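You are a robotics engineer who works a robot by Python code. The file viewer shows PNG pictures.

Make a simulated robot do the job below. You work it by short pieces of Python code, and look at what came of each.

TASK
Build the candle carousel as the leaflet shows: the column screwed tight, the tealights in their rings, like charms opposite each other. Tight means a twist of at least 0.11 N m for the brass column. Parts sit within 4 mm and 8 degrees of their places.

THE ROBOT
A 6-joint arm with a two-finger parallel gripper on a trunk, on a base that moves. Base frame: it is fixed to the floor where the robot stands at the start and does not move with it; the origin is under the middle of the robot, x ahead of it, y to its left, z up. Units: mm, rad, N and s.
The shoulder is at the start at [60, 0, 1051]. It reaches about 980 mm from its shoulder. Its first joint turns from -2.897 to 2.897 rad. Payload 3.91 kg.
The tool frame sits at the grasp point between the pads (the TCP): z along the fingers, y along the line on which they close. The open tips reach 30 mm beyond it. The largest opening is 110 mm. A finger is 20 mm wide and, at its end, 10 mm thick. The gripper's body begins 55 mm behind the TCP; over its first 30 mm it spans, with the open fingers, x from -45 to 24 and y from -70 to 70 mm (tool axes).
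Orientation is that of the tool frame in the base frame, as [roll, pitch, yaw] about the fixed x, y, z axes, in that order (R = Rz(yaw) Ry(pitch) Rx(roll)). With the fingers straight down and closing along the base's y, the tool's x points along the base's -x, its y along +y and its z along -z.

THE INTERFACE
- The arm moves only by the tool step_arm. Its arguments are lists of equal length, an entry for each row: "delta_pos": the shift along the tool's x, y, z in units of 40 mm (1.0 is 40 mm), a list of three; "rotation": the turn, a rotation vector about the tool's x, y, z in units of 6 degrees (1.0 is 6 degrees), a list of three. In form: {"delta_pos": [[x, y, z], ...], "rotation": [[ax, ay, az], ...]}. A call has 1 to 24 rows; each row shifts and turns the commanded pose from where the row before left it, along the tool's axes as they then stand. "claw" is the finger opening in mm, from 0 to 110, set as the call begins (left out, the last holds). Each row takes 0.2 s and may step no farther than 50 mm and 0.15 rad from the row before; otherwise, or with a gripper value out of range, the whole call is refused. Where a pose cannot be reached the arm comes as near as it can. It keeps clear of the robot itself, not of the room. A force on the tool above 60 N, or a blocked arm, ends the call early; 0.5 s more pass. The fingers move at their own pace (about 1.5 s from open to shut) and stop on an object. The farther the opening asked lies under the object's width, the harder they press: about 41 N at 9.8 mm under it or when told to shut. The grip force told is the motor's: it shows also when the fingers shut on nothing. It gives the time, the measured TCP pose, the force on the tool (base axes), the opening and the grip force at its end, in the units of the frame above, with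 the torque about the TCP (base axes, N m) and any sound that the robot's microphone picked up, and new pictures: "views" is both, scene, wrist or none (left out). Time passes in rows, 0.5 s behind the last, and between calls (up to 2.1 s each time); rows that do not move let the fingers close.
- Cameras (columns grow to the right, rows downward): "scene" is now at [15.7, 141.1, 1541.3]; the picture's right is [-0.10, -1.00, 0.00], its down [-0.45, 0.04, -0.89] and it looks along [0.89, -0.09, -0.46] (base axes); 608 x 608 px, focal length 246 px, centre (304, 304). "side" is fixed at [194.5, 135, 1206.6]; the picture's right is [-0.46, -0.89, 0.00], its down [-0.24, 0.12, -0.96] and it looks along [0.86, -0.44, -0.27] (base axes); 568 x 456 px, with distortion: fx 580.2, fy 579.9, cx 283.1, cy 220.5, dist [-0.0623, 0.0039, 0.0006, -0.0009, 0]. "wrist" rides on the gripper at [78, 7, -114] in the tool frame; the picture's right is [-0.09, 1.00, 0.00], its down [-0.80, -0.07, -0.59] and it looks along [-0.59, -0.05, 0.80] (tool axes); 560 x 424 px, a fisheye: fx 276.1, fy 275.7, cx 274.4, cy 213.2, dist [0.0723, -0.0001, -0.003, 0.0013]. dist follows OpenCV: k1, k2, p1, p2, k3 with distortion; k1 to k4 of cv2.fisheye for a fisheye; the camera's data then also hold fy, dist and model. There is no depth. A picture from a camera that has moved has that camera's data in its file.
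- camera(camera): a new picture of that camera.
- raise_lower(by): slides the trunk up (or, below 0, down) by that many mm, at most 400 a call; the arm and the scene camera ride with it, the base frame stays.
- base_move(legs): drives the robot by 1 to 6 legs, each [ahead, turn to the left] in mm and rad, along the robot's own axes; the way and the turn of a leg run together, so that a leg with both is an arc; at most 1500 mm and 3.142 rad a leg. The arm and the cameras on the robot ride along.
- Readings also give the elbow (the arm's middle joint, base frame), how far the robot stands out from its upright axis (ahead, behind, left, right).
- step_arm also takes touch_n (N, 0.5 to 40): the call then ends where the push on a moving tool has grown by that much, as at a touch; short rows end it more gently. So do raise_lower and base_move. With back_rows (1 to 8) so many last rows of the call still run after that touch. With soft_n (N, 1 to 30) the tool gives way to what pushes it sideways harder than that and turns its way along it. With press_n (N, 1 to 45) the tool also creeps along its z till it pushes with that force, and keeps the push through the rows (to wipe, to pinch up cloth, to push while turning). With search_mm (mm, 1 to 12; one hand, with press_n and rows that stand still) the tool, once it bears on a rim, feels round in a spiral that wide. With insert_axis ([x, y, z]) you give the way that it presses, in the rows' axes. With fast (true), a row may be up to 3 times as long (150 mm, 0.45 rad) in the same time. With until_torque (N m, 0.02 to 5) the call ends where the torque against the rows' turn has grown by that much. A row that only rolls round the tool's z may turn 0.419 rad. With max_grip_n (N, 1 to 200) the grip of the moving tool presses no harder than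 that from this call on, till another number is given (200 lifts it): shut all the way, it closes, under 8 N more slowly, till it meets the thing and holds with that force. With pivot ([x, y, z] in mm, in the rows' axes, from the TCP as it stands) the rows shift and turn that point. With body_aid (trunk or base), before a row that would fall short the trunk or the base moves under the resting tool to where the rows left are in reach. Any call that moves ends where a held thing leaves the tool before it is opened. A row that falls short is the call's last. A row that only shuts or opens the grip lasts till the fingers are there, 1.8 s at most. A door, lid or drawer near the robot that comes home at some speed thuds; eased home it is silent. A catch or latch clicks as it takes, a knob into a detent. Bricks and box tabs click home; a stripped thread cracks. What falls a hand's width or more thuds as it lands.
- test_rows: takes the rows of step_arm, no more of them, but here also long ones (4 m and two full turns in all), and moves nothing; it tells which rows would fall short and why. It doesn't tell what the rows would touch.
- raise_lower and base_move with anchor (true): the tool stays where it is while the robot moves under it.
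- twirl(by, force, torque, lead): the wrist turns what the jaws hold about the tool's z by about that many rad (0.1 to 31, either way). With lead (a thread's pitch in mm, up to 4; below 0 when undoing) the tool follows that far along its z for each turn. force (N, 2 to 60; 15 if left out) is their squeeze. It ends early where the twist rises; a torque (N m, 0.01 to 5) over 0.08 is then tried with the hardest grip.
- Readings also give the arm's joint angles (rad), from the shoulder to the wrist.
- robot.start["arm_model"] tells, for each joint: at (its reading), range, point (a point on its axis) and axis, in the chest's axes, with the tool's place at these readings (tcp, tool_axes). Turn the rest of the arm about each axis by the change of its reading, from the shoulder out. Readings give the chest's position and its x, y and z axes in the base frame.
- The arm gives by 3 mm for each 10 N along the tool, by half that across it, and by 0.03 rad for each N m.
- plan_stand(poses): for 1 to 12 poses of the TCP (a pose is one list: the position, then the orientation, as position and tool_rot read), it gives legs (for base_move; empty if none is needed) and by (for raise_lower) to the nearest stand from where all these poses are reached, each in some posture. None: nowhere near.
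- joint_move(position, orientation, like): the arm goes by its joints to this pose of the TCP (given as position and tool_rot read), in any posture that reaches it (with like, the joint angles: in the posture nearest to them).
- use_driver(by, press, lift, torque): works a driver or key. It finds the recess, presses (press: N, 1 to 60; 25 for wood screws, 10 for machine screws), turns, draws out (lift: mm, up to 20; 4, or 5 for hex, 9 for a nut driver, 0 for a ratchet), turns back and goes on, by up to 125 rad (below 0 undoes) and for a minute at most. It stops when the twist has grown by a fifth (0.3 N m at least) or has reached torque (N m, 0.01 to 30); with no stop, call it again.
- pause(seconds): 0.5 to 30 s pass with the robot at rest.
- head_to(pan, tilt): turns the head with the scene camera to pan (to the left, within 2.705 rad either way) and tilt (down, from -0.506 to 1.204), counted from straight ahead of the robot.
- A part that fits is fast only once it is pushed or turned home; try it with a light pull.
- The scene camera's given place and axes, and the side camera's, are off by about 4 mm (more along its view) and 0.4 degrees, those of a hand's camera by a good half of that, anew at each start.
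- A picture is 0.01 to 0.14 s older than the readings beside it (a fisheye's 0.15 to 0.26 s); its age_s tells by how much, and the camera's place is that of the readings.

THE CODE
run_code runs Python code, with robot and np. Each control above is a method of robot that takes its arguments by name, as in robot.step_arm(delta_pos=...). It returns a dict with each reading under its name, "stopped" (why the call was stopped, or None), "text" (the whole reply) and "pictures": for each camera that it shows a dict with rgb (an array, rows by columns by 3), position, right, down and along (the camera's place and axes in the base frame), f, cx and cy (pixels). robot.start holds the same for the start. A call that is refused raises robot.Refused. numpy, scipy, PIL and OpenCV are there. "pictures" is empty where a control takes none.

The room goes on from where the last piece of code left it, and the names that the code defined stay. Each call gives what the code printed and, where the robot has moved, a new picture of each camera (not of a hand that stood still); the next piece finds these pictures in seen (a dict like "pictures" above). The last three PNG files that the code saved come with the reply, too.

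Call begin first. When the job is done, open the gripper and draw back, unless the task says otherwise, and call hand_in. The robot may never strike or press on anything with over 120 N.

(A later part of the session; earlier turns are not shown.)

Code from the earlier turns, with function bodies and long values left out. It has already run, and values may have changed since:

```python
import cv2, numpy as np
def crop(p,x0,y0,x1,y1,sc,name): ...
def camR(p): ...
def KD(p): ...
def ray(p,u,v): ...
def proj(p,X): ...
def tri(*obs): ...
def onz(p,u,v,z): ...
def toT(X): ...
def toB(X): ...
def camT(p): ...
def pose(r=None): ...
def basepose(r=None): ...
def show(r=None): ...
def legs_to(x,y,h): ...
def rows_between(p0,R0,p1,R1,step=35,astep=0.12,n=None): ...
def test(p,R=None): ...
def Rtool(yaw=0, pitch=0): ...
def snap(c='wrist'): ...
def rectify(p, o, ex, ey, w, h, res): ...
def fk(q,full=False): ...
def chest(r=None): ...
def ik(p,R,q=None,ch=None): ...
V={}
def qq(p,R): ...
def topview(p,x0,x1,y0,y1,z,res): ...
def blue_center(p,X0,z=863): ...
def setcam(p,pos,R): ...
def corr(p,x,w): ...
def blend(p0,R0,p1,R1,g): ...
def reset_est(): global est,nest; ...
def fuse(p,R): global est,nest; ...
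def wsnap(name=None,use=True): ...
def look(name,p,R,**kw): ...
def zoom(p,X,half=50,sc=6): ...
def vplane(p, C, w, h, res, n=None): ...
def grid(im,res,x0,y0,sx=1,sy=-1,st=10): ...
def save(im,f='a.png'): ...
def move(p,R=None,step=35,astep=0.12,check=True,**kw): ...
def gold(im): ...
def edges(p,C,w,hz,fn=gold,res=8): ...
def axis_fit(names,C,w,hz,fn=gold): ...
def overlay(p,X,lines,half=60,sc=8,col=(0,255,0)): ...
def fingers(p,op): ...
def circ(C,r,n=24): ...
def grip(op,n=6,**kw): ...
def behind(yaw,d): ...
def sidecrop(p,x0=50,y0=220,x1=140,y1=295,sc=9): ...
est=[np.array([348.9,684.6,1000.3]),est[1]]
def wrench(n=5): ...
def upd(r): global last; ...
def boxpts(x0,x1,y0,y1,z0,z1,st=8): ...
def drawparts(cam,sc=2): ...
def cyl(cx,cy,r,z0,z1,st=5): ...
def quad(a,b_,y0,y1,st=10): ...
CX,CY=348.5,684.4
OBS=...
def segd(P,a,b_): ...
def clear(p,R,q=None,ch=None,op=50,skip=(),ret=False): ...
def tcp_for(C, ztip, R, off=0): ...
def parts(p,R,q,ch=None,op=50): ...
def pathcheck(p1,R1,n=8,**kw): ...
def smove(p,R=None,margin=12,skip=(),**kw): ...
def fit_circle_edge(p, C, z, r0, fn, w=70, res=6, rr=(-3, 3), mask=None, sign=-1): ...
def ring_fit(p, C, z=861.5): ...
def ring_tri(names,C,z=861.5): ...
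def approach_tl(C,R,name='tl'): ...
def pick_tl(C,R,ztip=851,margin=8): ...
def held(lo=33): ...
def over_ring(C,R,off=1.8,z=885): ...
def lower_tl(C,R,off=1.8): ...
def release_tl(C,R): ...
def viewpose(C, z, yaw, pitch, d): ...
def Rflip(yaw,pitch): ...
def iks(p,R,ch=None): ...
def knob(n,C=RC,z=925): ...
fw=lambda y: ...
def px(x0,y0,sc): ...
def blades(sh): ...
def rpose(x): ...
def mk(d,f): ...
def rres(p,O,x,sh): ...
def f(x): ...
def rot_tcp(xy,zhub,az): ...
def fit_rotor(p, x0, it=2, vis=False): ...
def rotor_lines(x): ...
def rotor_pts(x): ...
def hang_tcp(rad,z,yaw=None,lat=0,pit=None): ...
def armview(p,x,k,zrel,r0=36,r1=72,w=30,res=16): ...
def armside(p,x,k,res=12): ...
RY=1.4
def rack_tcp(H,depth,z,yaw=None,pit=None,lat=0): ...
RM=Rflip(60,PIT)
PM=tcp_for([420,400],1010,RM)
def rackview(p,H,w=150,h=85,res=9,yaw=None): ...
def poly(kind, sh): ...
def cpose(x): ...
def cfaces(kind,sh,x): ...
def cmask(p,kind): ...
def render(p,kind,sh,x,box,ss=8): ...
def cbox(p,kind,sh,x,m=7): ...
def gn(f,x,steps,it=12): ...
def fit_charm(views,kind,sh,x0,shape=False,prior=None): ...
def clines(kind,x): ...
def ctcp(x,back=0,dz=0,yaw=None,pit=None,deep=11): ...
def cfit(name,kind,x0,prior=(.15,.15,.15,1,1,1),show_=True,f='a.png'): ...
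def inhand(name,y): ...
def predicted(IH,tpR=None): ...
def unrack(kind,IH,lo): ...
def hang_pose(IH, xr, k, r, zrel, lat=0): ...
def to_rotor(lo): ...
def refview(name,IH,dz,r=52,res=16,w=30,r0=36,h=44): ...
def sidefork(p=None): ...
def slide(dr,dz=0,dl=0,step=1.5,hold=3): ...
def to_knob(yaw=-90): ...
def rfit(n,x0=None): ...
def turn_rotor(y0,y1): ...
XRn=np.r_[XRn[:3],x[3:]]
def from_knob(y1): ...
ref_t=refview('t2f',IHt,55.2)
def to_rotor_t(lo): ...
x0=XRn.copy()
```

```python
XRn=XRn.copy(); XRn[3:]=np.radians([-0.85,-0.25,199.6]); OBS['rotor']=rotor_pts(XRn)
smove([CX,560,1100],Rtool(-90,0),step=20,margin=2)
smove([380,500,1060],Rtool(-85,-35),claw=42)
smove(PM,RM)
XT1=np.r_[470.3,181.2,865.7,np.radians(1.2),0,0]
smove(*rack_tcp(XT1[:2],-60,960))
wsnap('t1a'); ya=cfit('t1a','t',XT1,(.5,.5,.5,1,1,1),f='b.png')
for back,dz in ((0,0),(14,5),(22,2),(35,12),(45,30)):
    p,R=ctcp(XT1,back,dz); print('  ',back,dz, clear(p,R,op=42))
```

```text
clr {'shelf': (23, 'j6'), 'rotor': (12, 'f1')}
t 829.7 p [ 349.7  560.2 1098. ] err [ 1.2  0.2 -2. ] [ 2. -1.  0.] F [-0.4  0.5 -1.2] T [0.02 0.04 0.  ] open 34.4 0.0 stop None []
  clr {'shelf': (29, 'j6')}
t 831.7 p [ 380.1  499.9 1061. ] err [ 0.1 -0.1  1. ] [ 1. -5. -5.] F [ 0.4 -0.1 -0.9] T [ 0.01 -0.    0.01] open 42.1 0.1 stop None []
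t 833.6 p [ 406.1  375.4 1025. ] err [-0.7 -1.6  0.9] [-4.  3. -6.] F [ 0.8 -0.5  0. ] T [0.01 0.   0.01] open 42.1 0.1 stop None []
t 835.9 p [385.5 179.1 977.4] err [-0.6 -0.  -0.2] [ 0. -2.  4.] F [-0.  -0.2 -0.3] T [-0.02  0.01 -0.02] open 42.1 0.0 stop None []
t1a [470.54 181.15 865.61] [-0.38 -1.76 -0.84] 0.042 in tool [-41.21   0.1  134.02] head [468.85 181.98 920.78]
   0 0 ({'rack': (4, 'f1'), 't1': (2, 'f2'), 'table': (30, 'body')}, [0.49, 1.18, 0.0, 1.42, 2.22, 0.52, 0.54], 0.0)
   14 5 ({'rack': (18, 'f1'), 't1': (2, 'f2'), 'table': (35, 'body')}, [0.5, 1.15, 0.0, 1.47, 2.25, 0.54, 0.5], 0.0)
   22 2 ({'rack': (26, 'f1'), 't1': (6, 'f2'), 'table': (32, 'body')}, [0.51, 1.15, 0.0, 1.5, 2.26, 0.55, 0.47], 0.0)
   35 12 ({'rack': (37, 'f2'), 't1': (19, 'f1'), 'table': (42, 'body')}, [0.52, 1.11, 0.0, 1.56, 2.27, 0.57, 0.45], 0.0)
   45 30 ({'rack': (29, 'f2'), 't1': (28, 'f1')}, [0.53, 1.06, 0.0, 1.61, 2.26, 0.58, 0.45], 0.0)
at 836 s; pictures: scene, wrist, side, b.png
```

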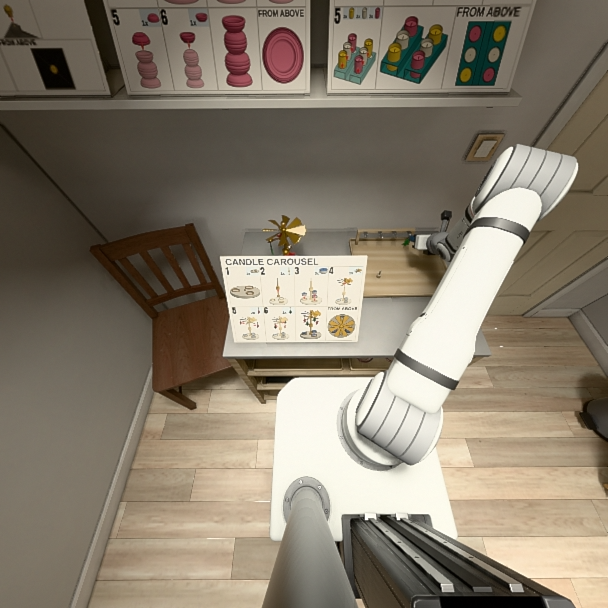

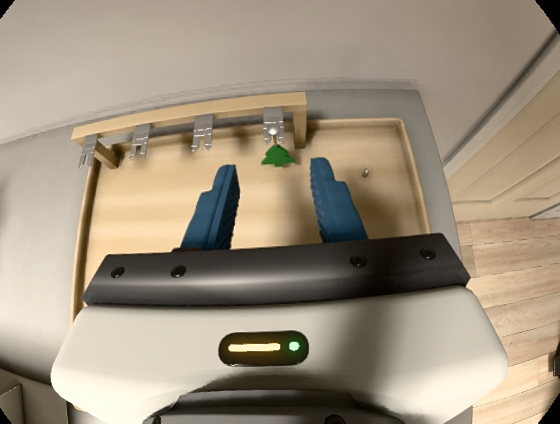

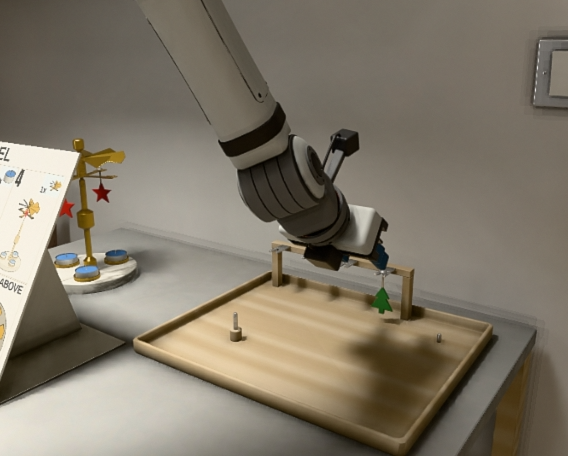

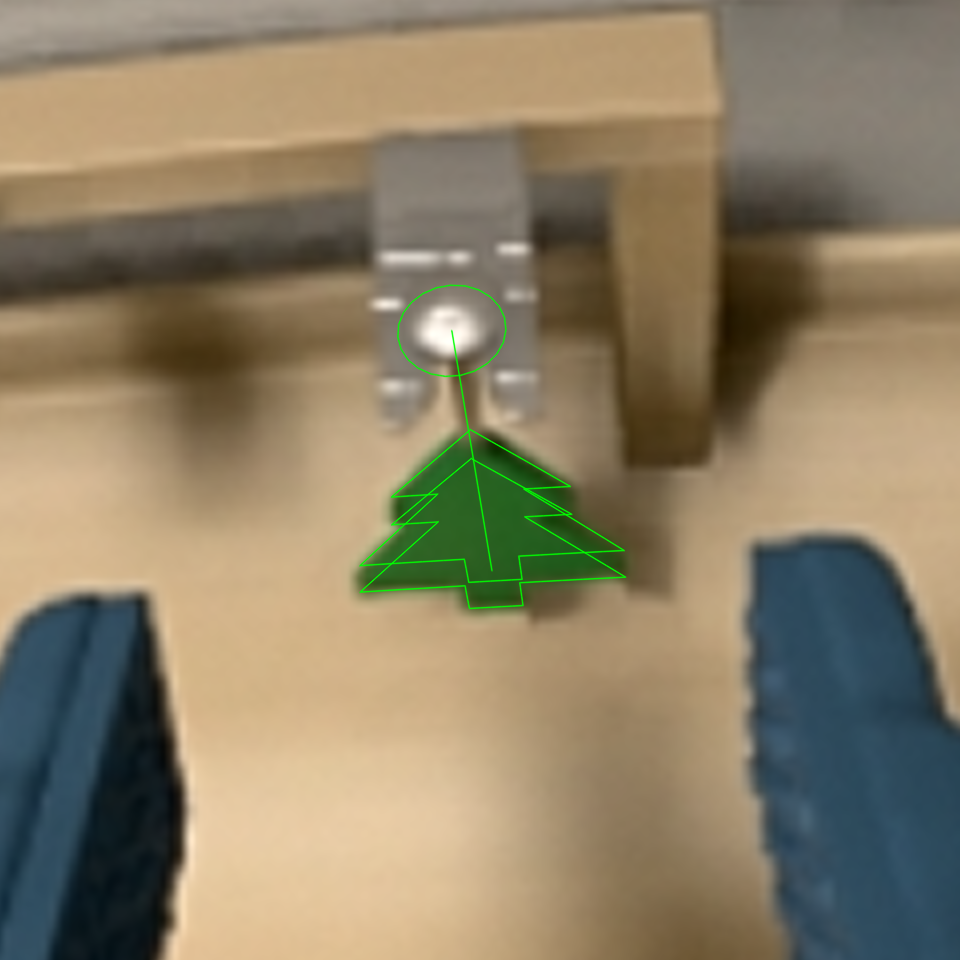

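```python
XT1=np.r_[470.2,180.8,865.7,np.radians(1.1),0,0]
smove(*ctcp(XT1,45,30),step=12,margin=8,hold=3)
wsnap('t1b'); y=cfit('t1b','t',XT1,(1,1,1,1,1,1),show_=False)
smove(*ctcp(XT1,22,2,deep=9.5),step=8,margin=5,hold=3,touch_n=3)
wsnap('t1c'); y=cfit('t1c','t',XT1,(1,1,1,1,1,1))
save(grid(rectify(V['t1c'],np.array([510,215,845.]),np.array([0,-1,0.]),np.array([-1,0,0.]),90,60,10),10,0,0,1,1,10),'b.png')
```

```text
clr {'rack': (26, 'f2'), 't1': (29, 'f1')}
t 837.9 p [410.1 180.8 906.6] err [ 0.2  1.2 -0.3] [ 2. -3.  1.] F [0.1 0.  0.7] T [-0.03  0.    0.03] open 42.1 0.1 stop None []
t1b [470.71 181.05 865.96] [ 0.39 -0.44 -0.41] 0.053 in tool [ 2.38 -0.24 72.74] head [470.28 181.44 921.16]
  clr {'rack': (28, 'f1'), 't1': (7, 'f2'), 'table': (33, 'body')}
t 840.0 p [430.4 181.  878.2] err [-1.2  0.9 -1.5] [ 1. -4.  0.] F [-0.4  0.7 -0.1] T [-0.01  0.    0.01] open 42.1 0.0 stop None []
t1c [470.   181.12 865.34] [ 0.63 -0.66 -0.45] 0.054 in tool [12.03 -0.15 39.51] head [469.35 181.55 920.54]
at 840 s; pictures: scene, wrist, side, a.png, b.png
```

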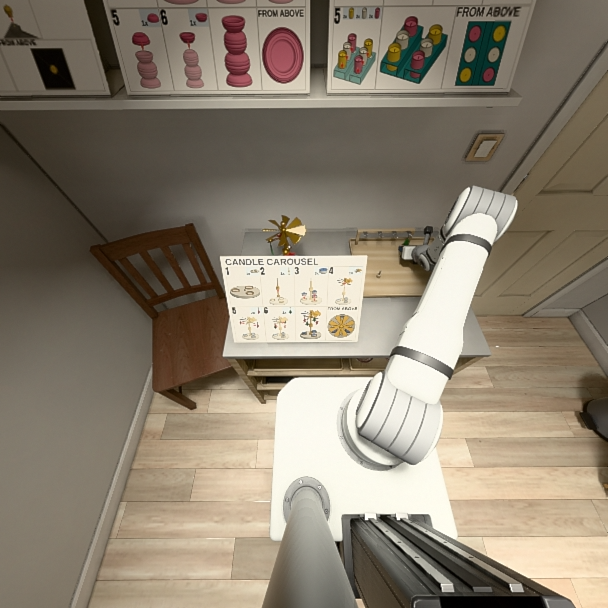

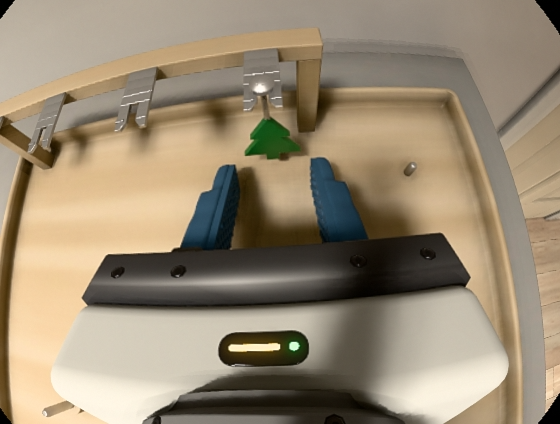

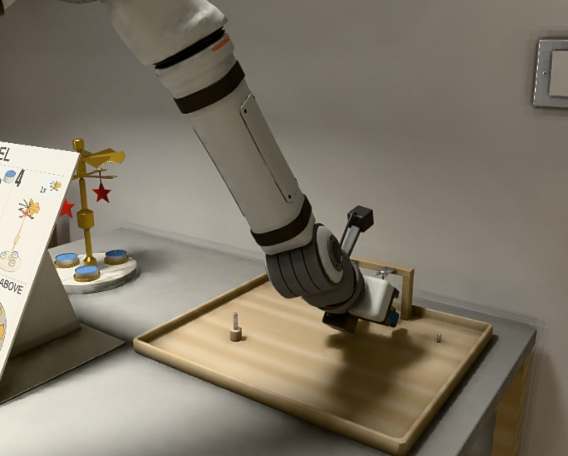

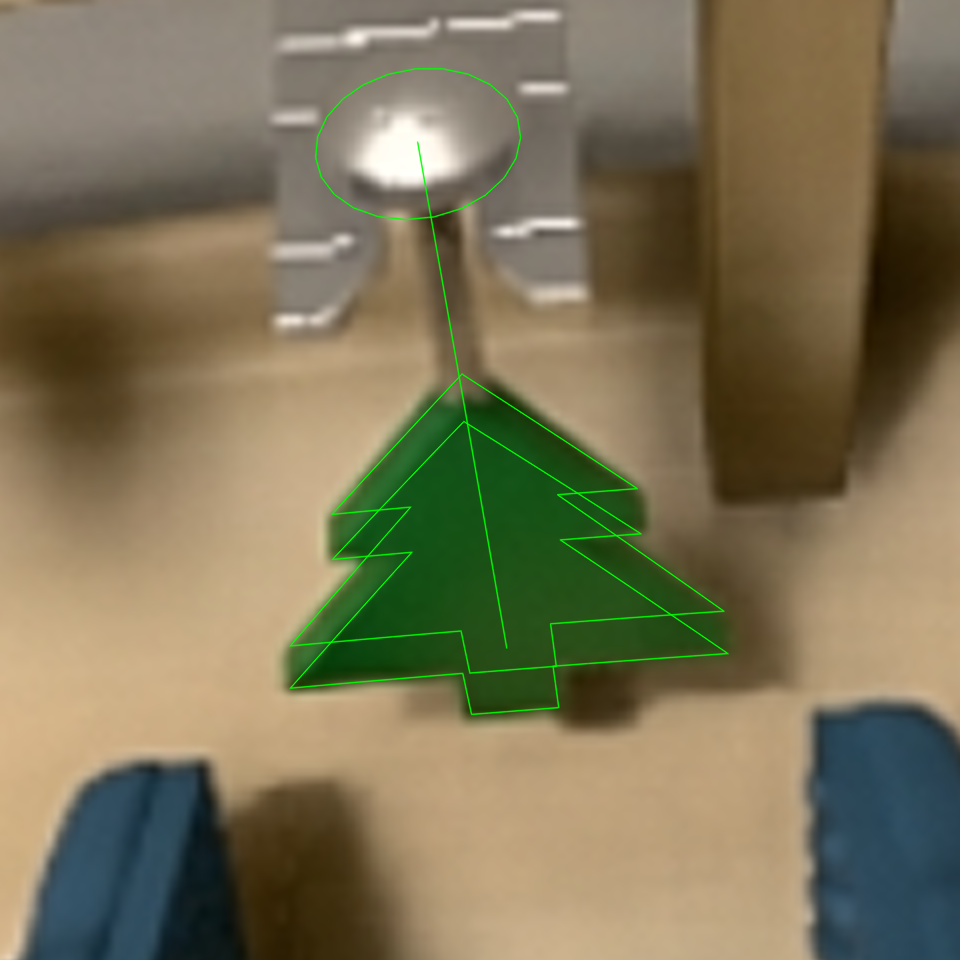

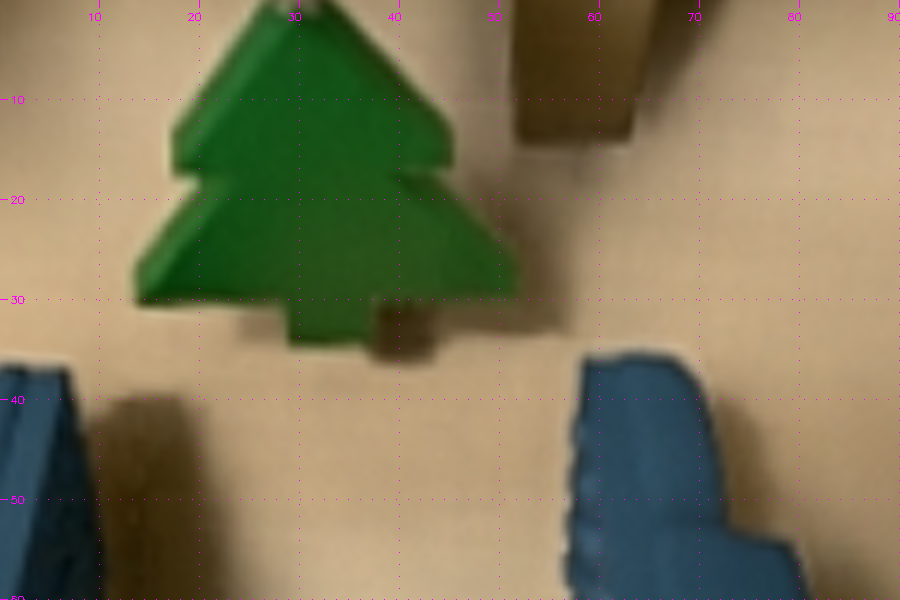

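```python
XT1=np.r_[470.1,181.0,865.7,np.radians(1.1),0,0]
move(*ctcp(XT1,deep=10.5),step=5,touch_n=2,hold=3)
wsnap('t1d'); y=cfit('t1d','t',XT1,(1,1,1,1,1,1))
```

```text
t 841.8 p [455.7 180.5 876.4] err [ 1.4 -0.2 -0.8] [ 1. -4.  0.] F [0.6 0.  0.9] T [ 0.01 -0.03 -0.01] open 42.1 0.1 stop None []
t1d [469.95 180.97 867.24] [ 2.54 -1.4   0.06] 0.116 in tool [ 0.75 -0.38 17.46] head [468.61 180.85 922.43]
at 842 s; pictures: scene, wrist, side, a.png
```

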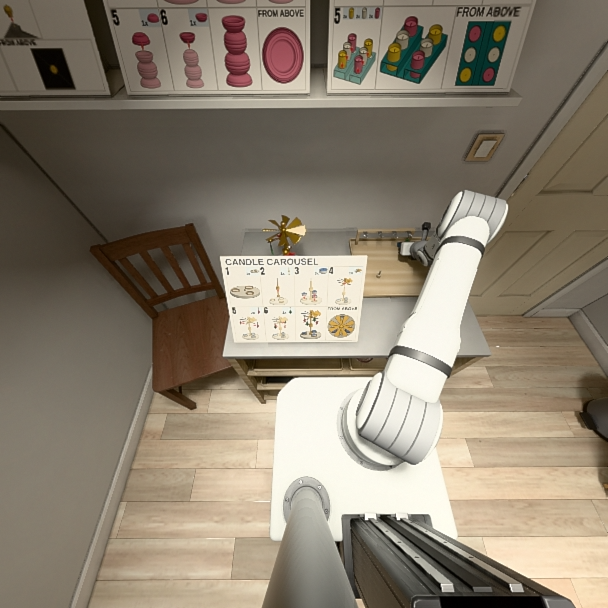

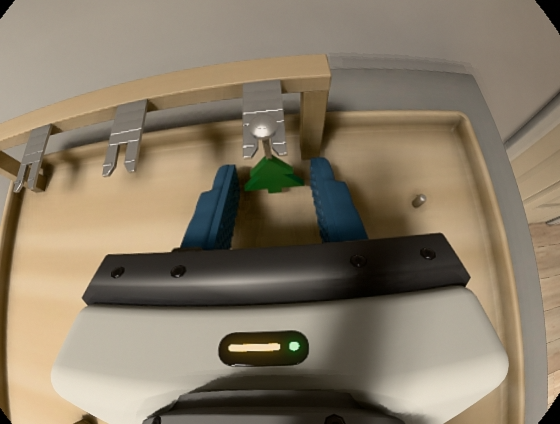

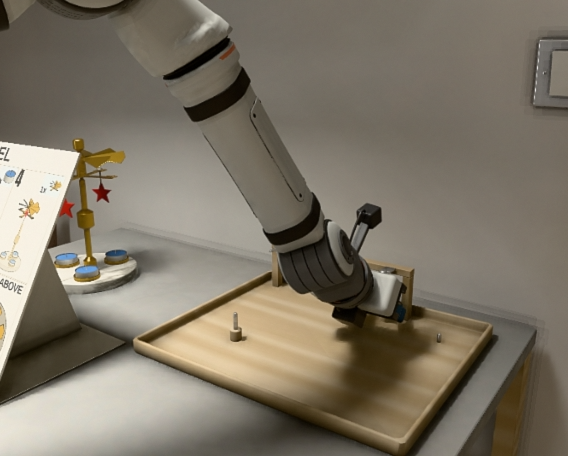

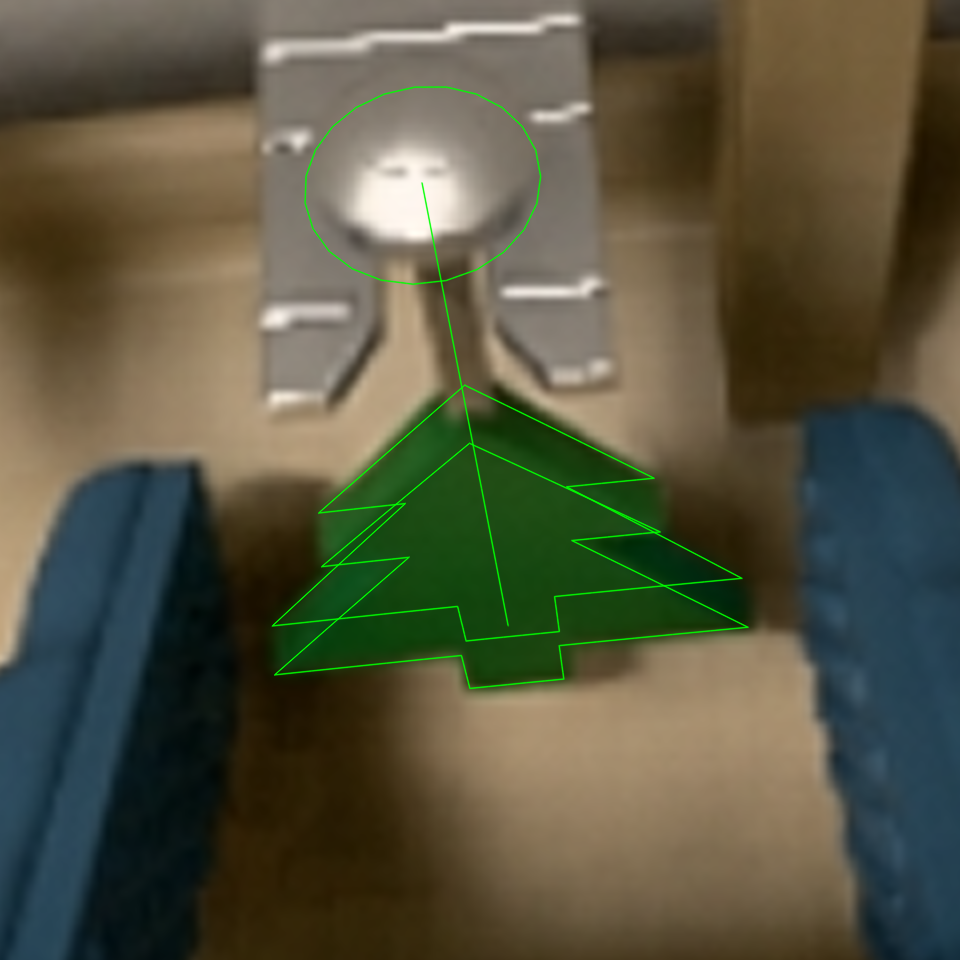

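```python
grip(37,3,max_grip_n=4); grip(29.5,8,max_grip_n=4); grip(29.5,3,max_grip_n=4); held(31)
wsnap('t1f')
IHt1=inhand('t1f',np.r_[470.1,180.85,865.7,np.radians(1.1),0,0]); print(IHt1)
save(np.hstack([refview('t1f',IHt1,55.2),ref_t]),'c.png')
```

```text
grip 36.9 0.1 F [-0.3  0.6  0.3] T [ 0.02 -0.    0.  ] None [456.  180.6 876.9]
grip 33.4 6.0 F [-0.8  0.3  0.3] T [-0.    0.01  0.01] None [454.3 180.2 876.9]
grip 33.4 5.2 F [-0.6 -0.3  0.5] T [-0.04 -0.01 -0.01] None [454.3 180.2 876.9]
(array([-0.3 ,  0.01, 18.98]), array([[ 0.59, -0.  ,  0.81],
       [-0.  , -1.  , -0.  ],
       [ 0.81, -0.  , -0.59]]))
at 846 s; pictures: scene, wrist, side, c.png
```

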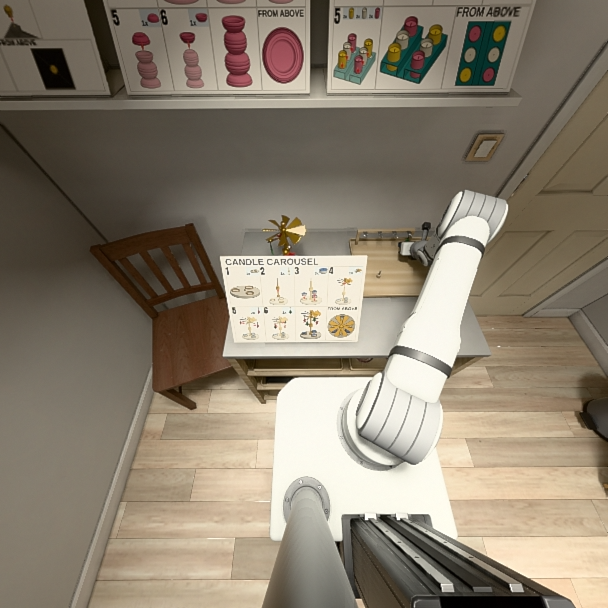

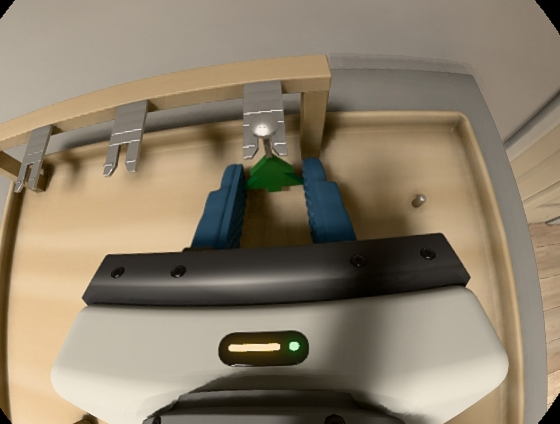

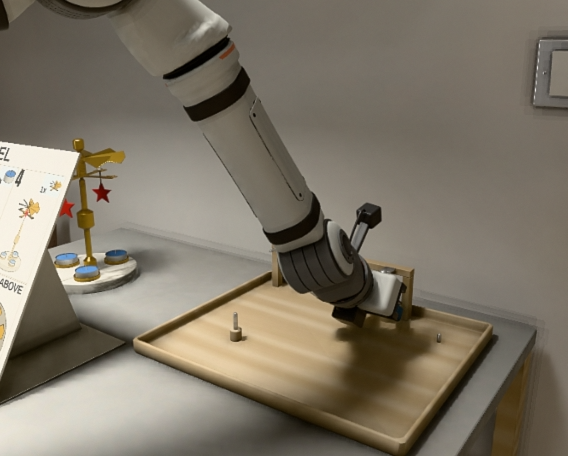

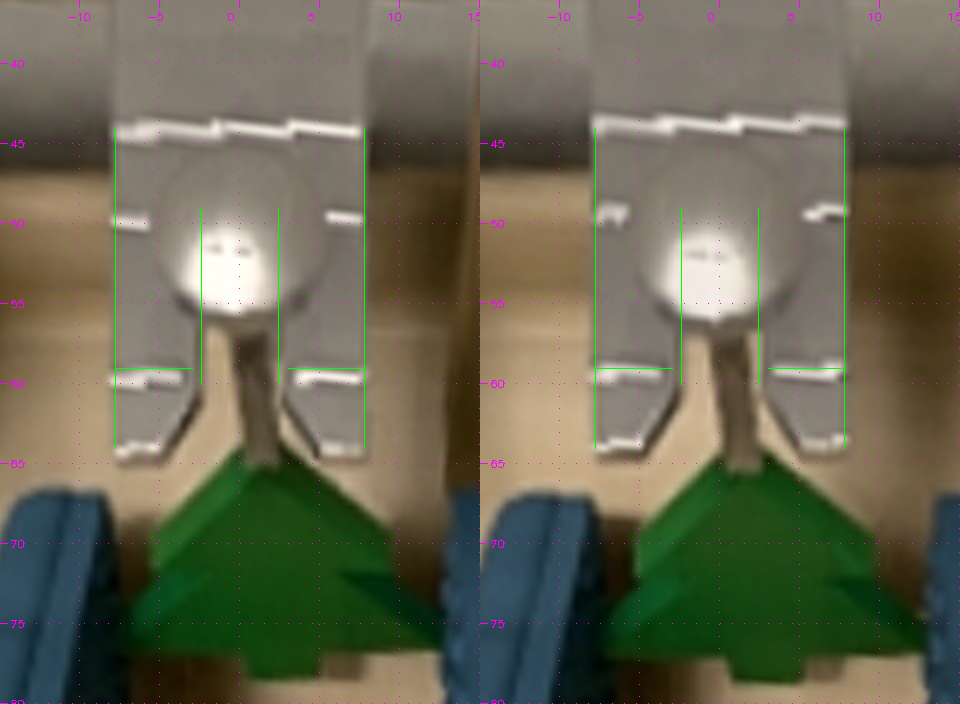

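```python
del OBS['t1']
yu=unrack('t',IHt1,31)
save(np.hstack([refview('t1f',IHt1,55.2),refview('u2',IHt1,55.2)]),'c.png')
```

```text
t 846.8 p [454.  182.5 882. ] err [-0.9  1.9 -0.1] [ 1. -3.  2.] F [ 0.5 -0.1  0.1] T [0.02 0.01 0.01] open 33.4 5.7 stop None []
u1 [469.76 181.32 872.93] [ 2.33 -2.93 -1.34] 0.34 in tool [ 1.57 -0.24 17.1 ] head [466.89 182.49 928.05]
t 848.8 p [441.8 180.7 882.9] err [0.9 0.5 0.8] [ 1. -3.  1.] F [0.4 0.1 0.2] T [ 0.04  0.01 -0.02] open 33.4 5.0 stop None []
t 850.5 p [420.5 181.1 888.2] err [ 0.5  1.3 -0.9] [ 1. -3.  2.] F [-1.3  0.9  0.4] T [0.02 0.01 0.01] open 33.4 5.0 stop None []
u2 [435.33 180.99 879.  ] [ 2.24 -1.65  0.58] 0.318 in tool [ 1.08 -0.35 17.89] head [433.76 180.37 934.18]
at 851 s; pictures: scene, wrist, side, a.png, b.png, c.png
```

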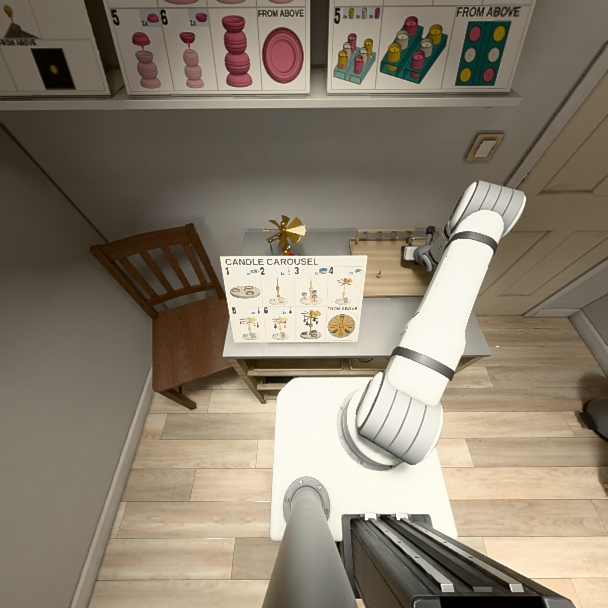

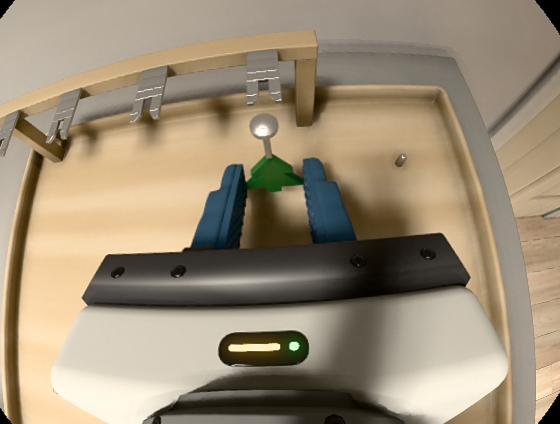

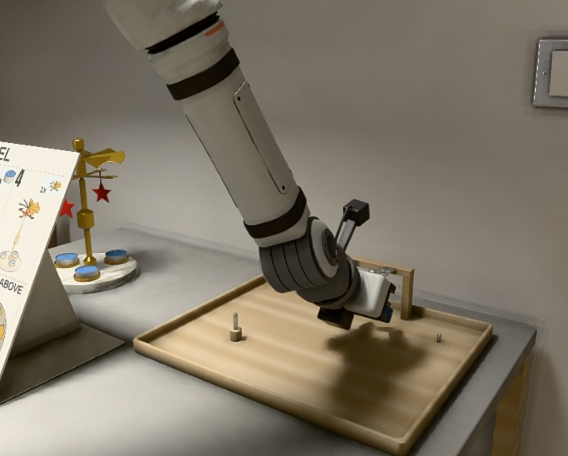

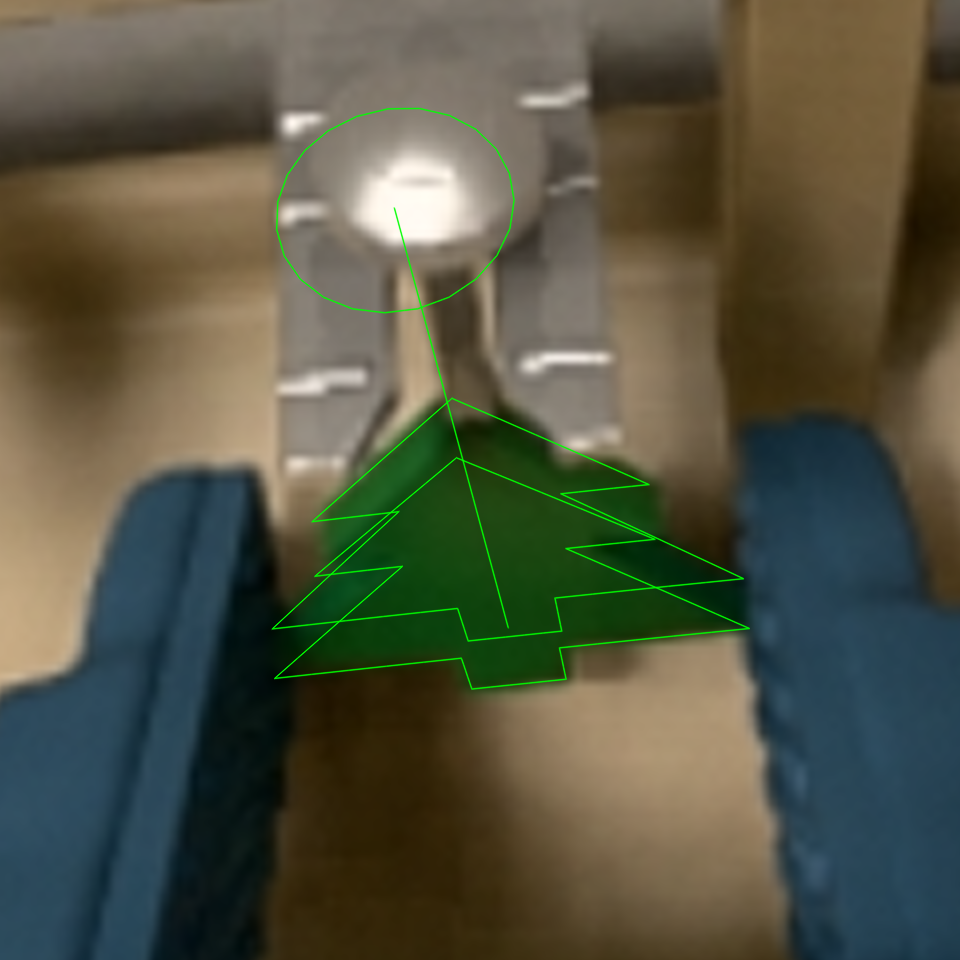

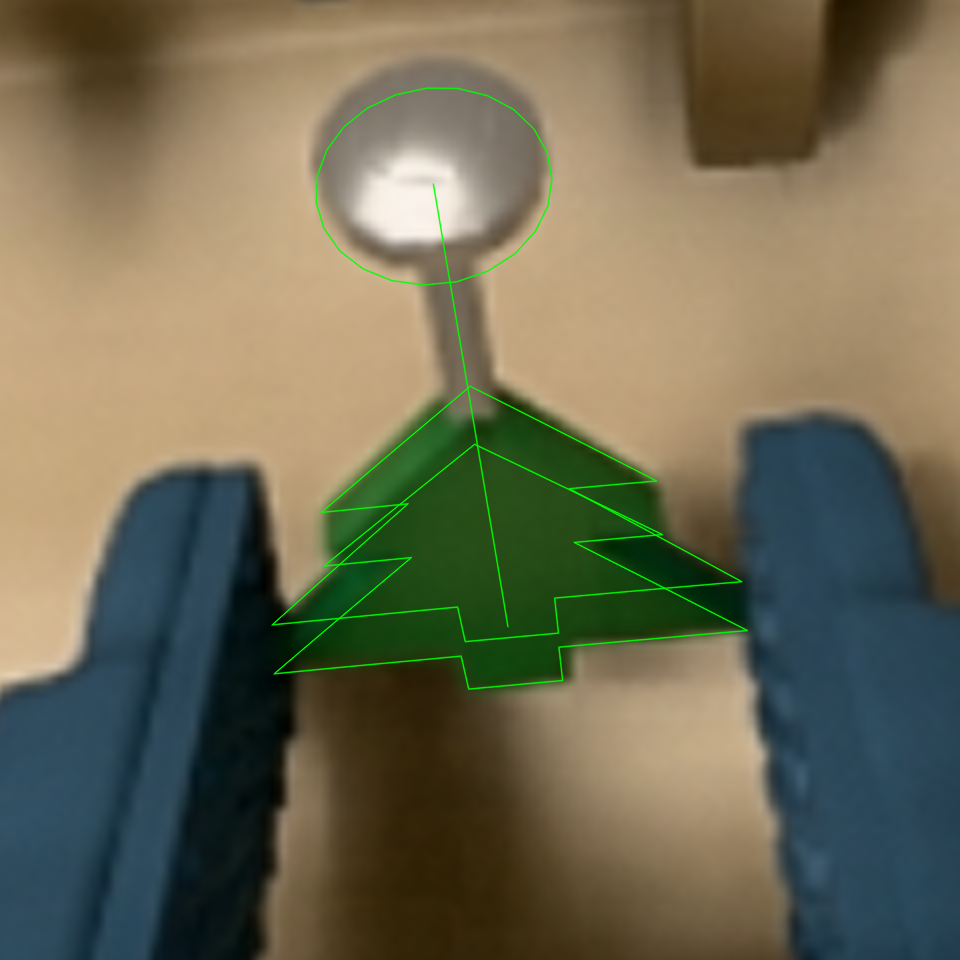

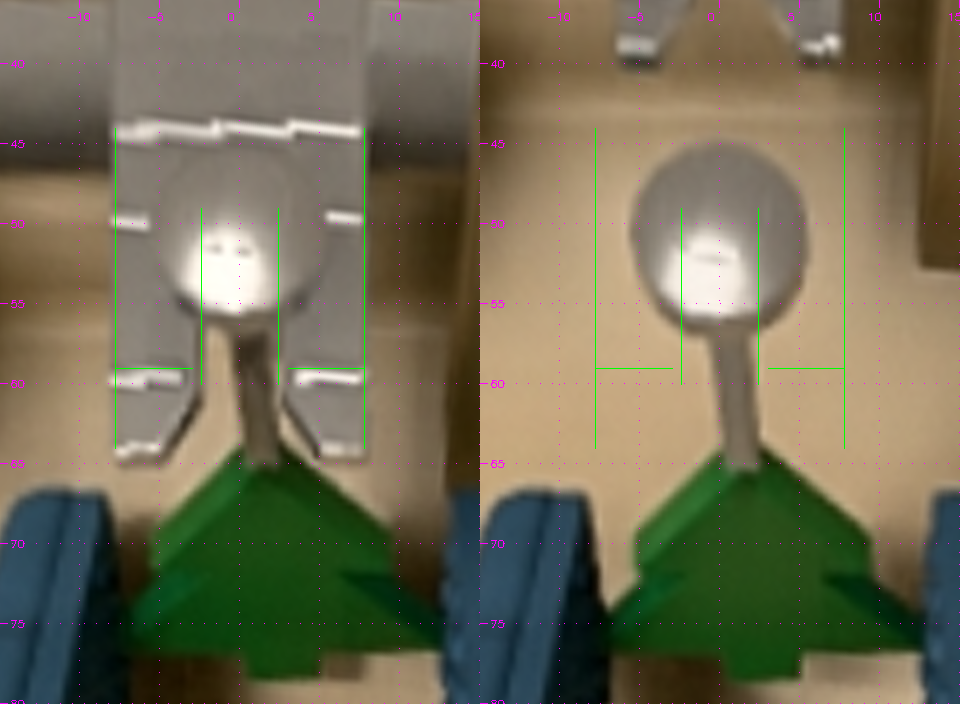

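```python
p,R=est; smove(p+np.r_[-fw(RY)*10,70],R,step=20,margin=8); held(31)
smove(*rack_tcp(np.array([467.6,301.]),-62,965),step=25); held(31)
smove(PM,RM,step=25,astep=0.1); held(31)
smove(*hang_tcp(135,975),step=25,astep=0.1,hold=1); held(31)
smove(*hang_pose(IHt1,XRn,1,82,-55.2+5,lat=-0.3),step=10,margin=8,hold=3); held(31)
wsnap('k1')
save(refview('k1',IHt1,50.2,82,h=56),'a.png'); save(sidefork(),'b.png')
```

```text
clr {'rack': (15, 'f2')}
t 851.9 p [410.4 180.4 959. ] err [0.3 0.6 0.2] [1. 3. 1.] F [-0.4 -0.3  0.5] T [-0.02  0.01  0.  ] open 33.4 5.1 stop None []
  clr {'rack': (32, 'f1')}
t 853.4 p [381.8 298.7 982.4] err [ 0.5 -0.2 -0.2] [-0.  0.  1.] F [ 0.1 -0.4  0.8] T [-0.03 -0.01  0.  ] open 33.4 5.4 stop None []
t 856.3 p [ 406.6  377.4 1024.3] err [-0.1  0.3  0.2] [ 1.  3. -2.] F [0.2 0.1 0.5] T [0.   0.01 0.04] open 33.4 5.1 stop None []
t 859.0 p [401.7 534.4 992.4] err [-0.1  0.1 -0.2] [ 1.  3. -3.] F [ 0.7 -0.2  0.3] T [-0.01  0.   -0.02] open 33.4 5.9 stop None []
  clr {'rotor': (39, 'g1'), 'hung': (13, 'f1')}
t 861.0 p [381.9 592.1 986.8] err [0.3 0.2 1.6] [ 1.  3. -5.] F [ 0.2 -0.  -0.6] T [-0.03  0.01  0.01] open 33.4 5.2 stop None []
at 861 s; pictures: scene, wrist, side, a.png, b.png
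```

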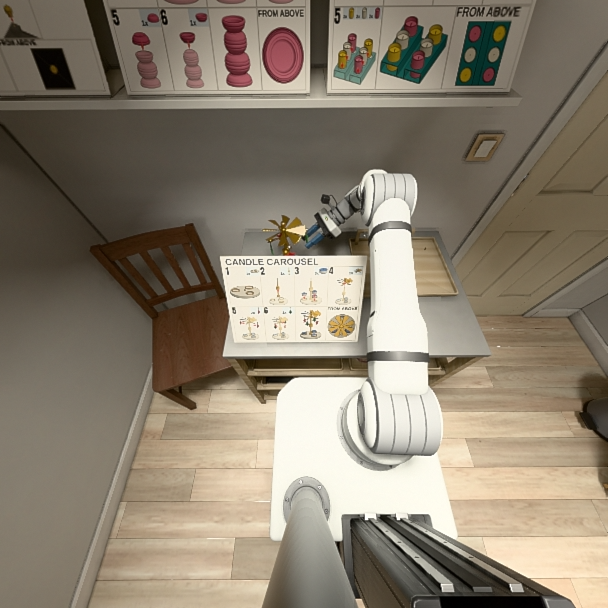

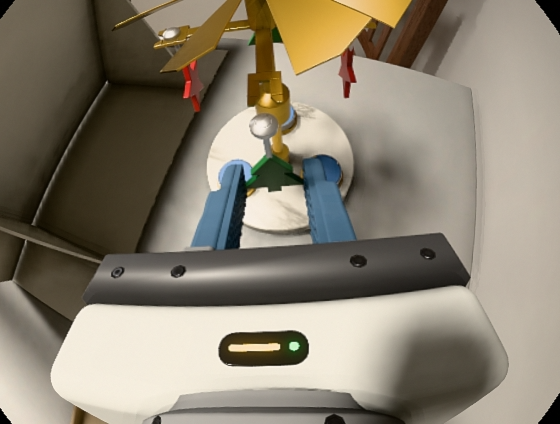

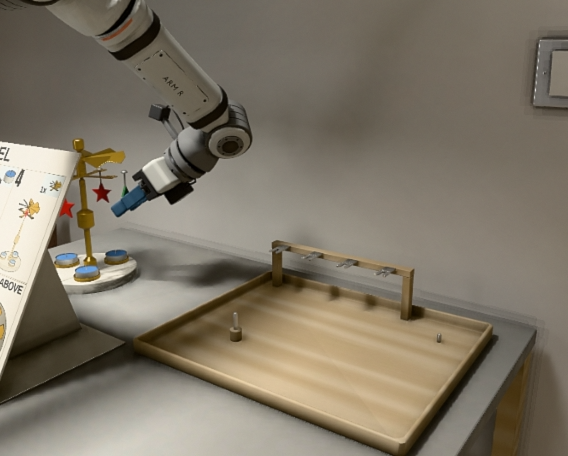

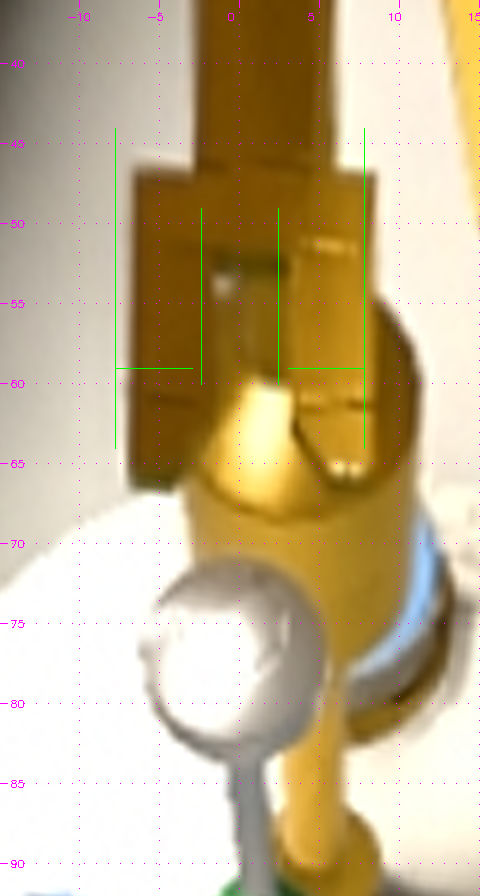

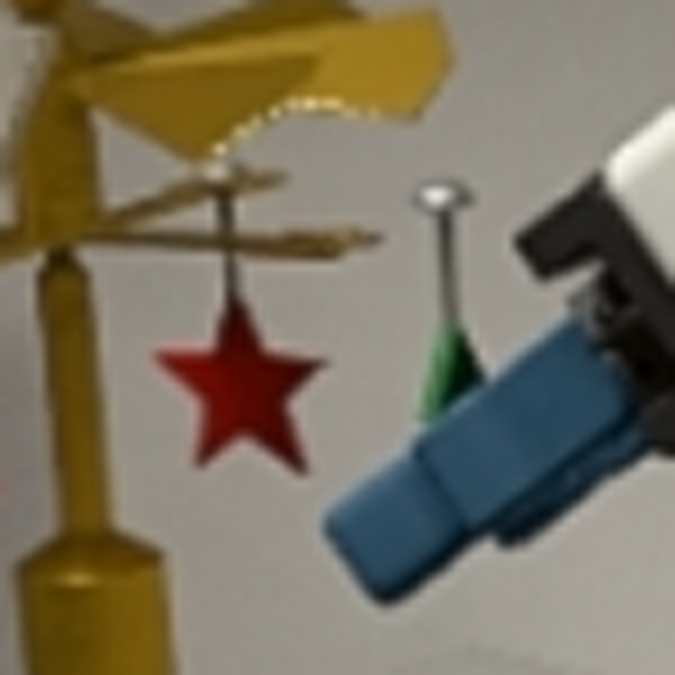

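```python
slide(-12.5,-1.8,0.4,step=3); held(31)
wsnap('k2')
save(refview('k2',IHt1,50.2,69),'a.png'); save(sidefork(),'b.png')
```

```text
t 862.7 p [378.1 604.8 984.2] err [0.5 0.9 0.5] [ 1.  3. -2.] F [-0.1 -0.5 -0.8] T [-0.03 -0.05 -0.03] open 33.4 5.6 stop None []
at 863 s; pictures: scene, wrist, side, a.png, b.png
```

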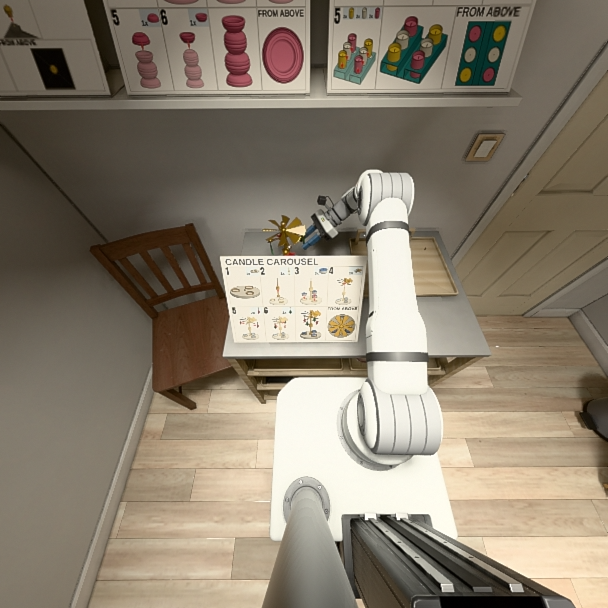

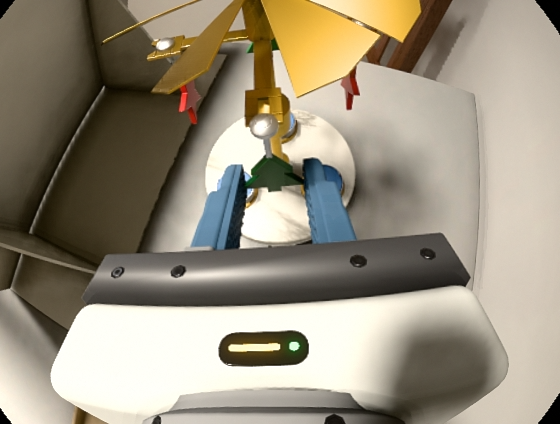

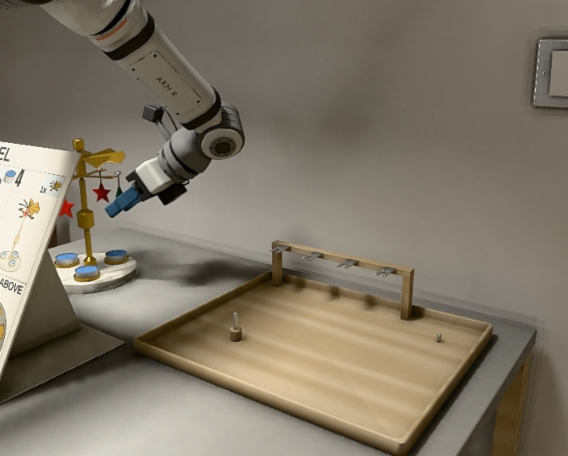

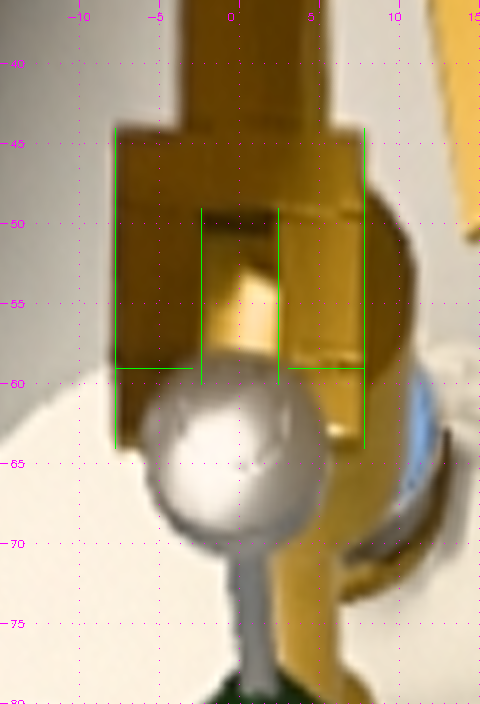

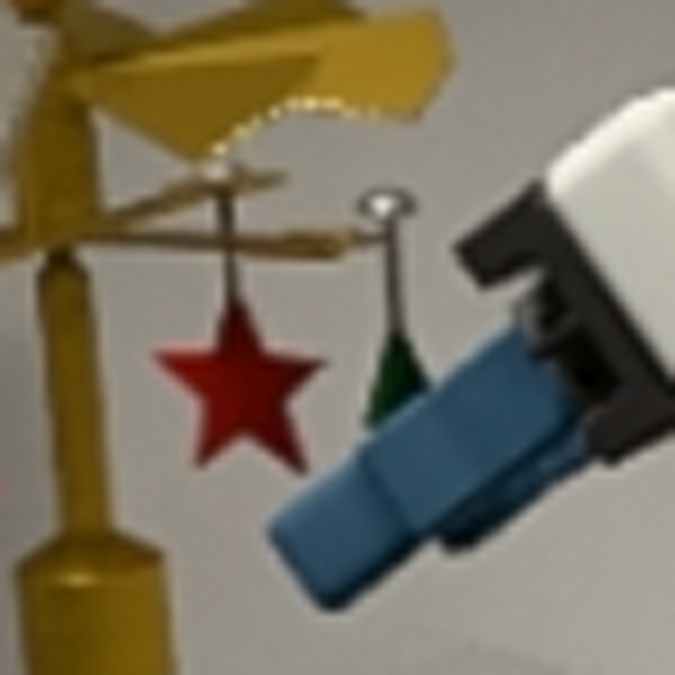

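```python
slide(-17.6); held(31)
wsnap('k3')
save(refview('k3',IHt1,50.2,52),'a.png'); save(sidefork(),'b.png')
```

```text
t 865.8 p [371.7 620.8 985.2] err [0.  0.  1.3] [ 0.  2. -1.] F [-0.3  0.  -0.1] T [-0.02  0.    0.  ] open 33.4 5.1 stop None []
at 866 s; pictures: scene, wrist, side, a.png, b.png
```

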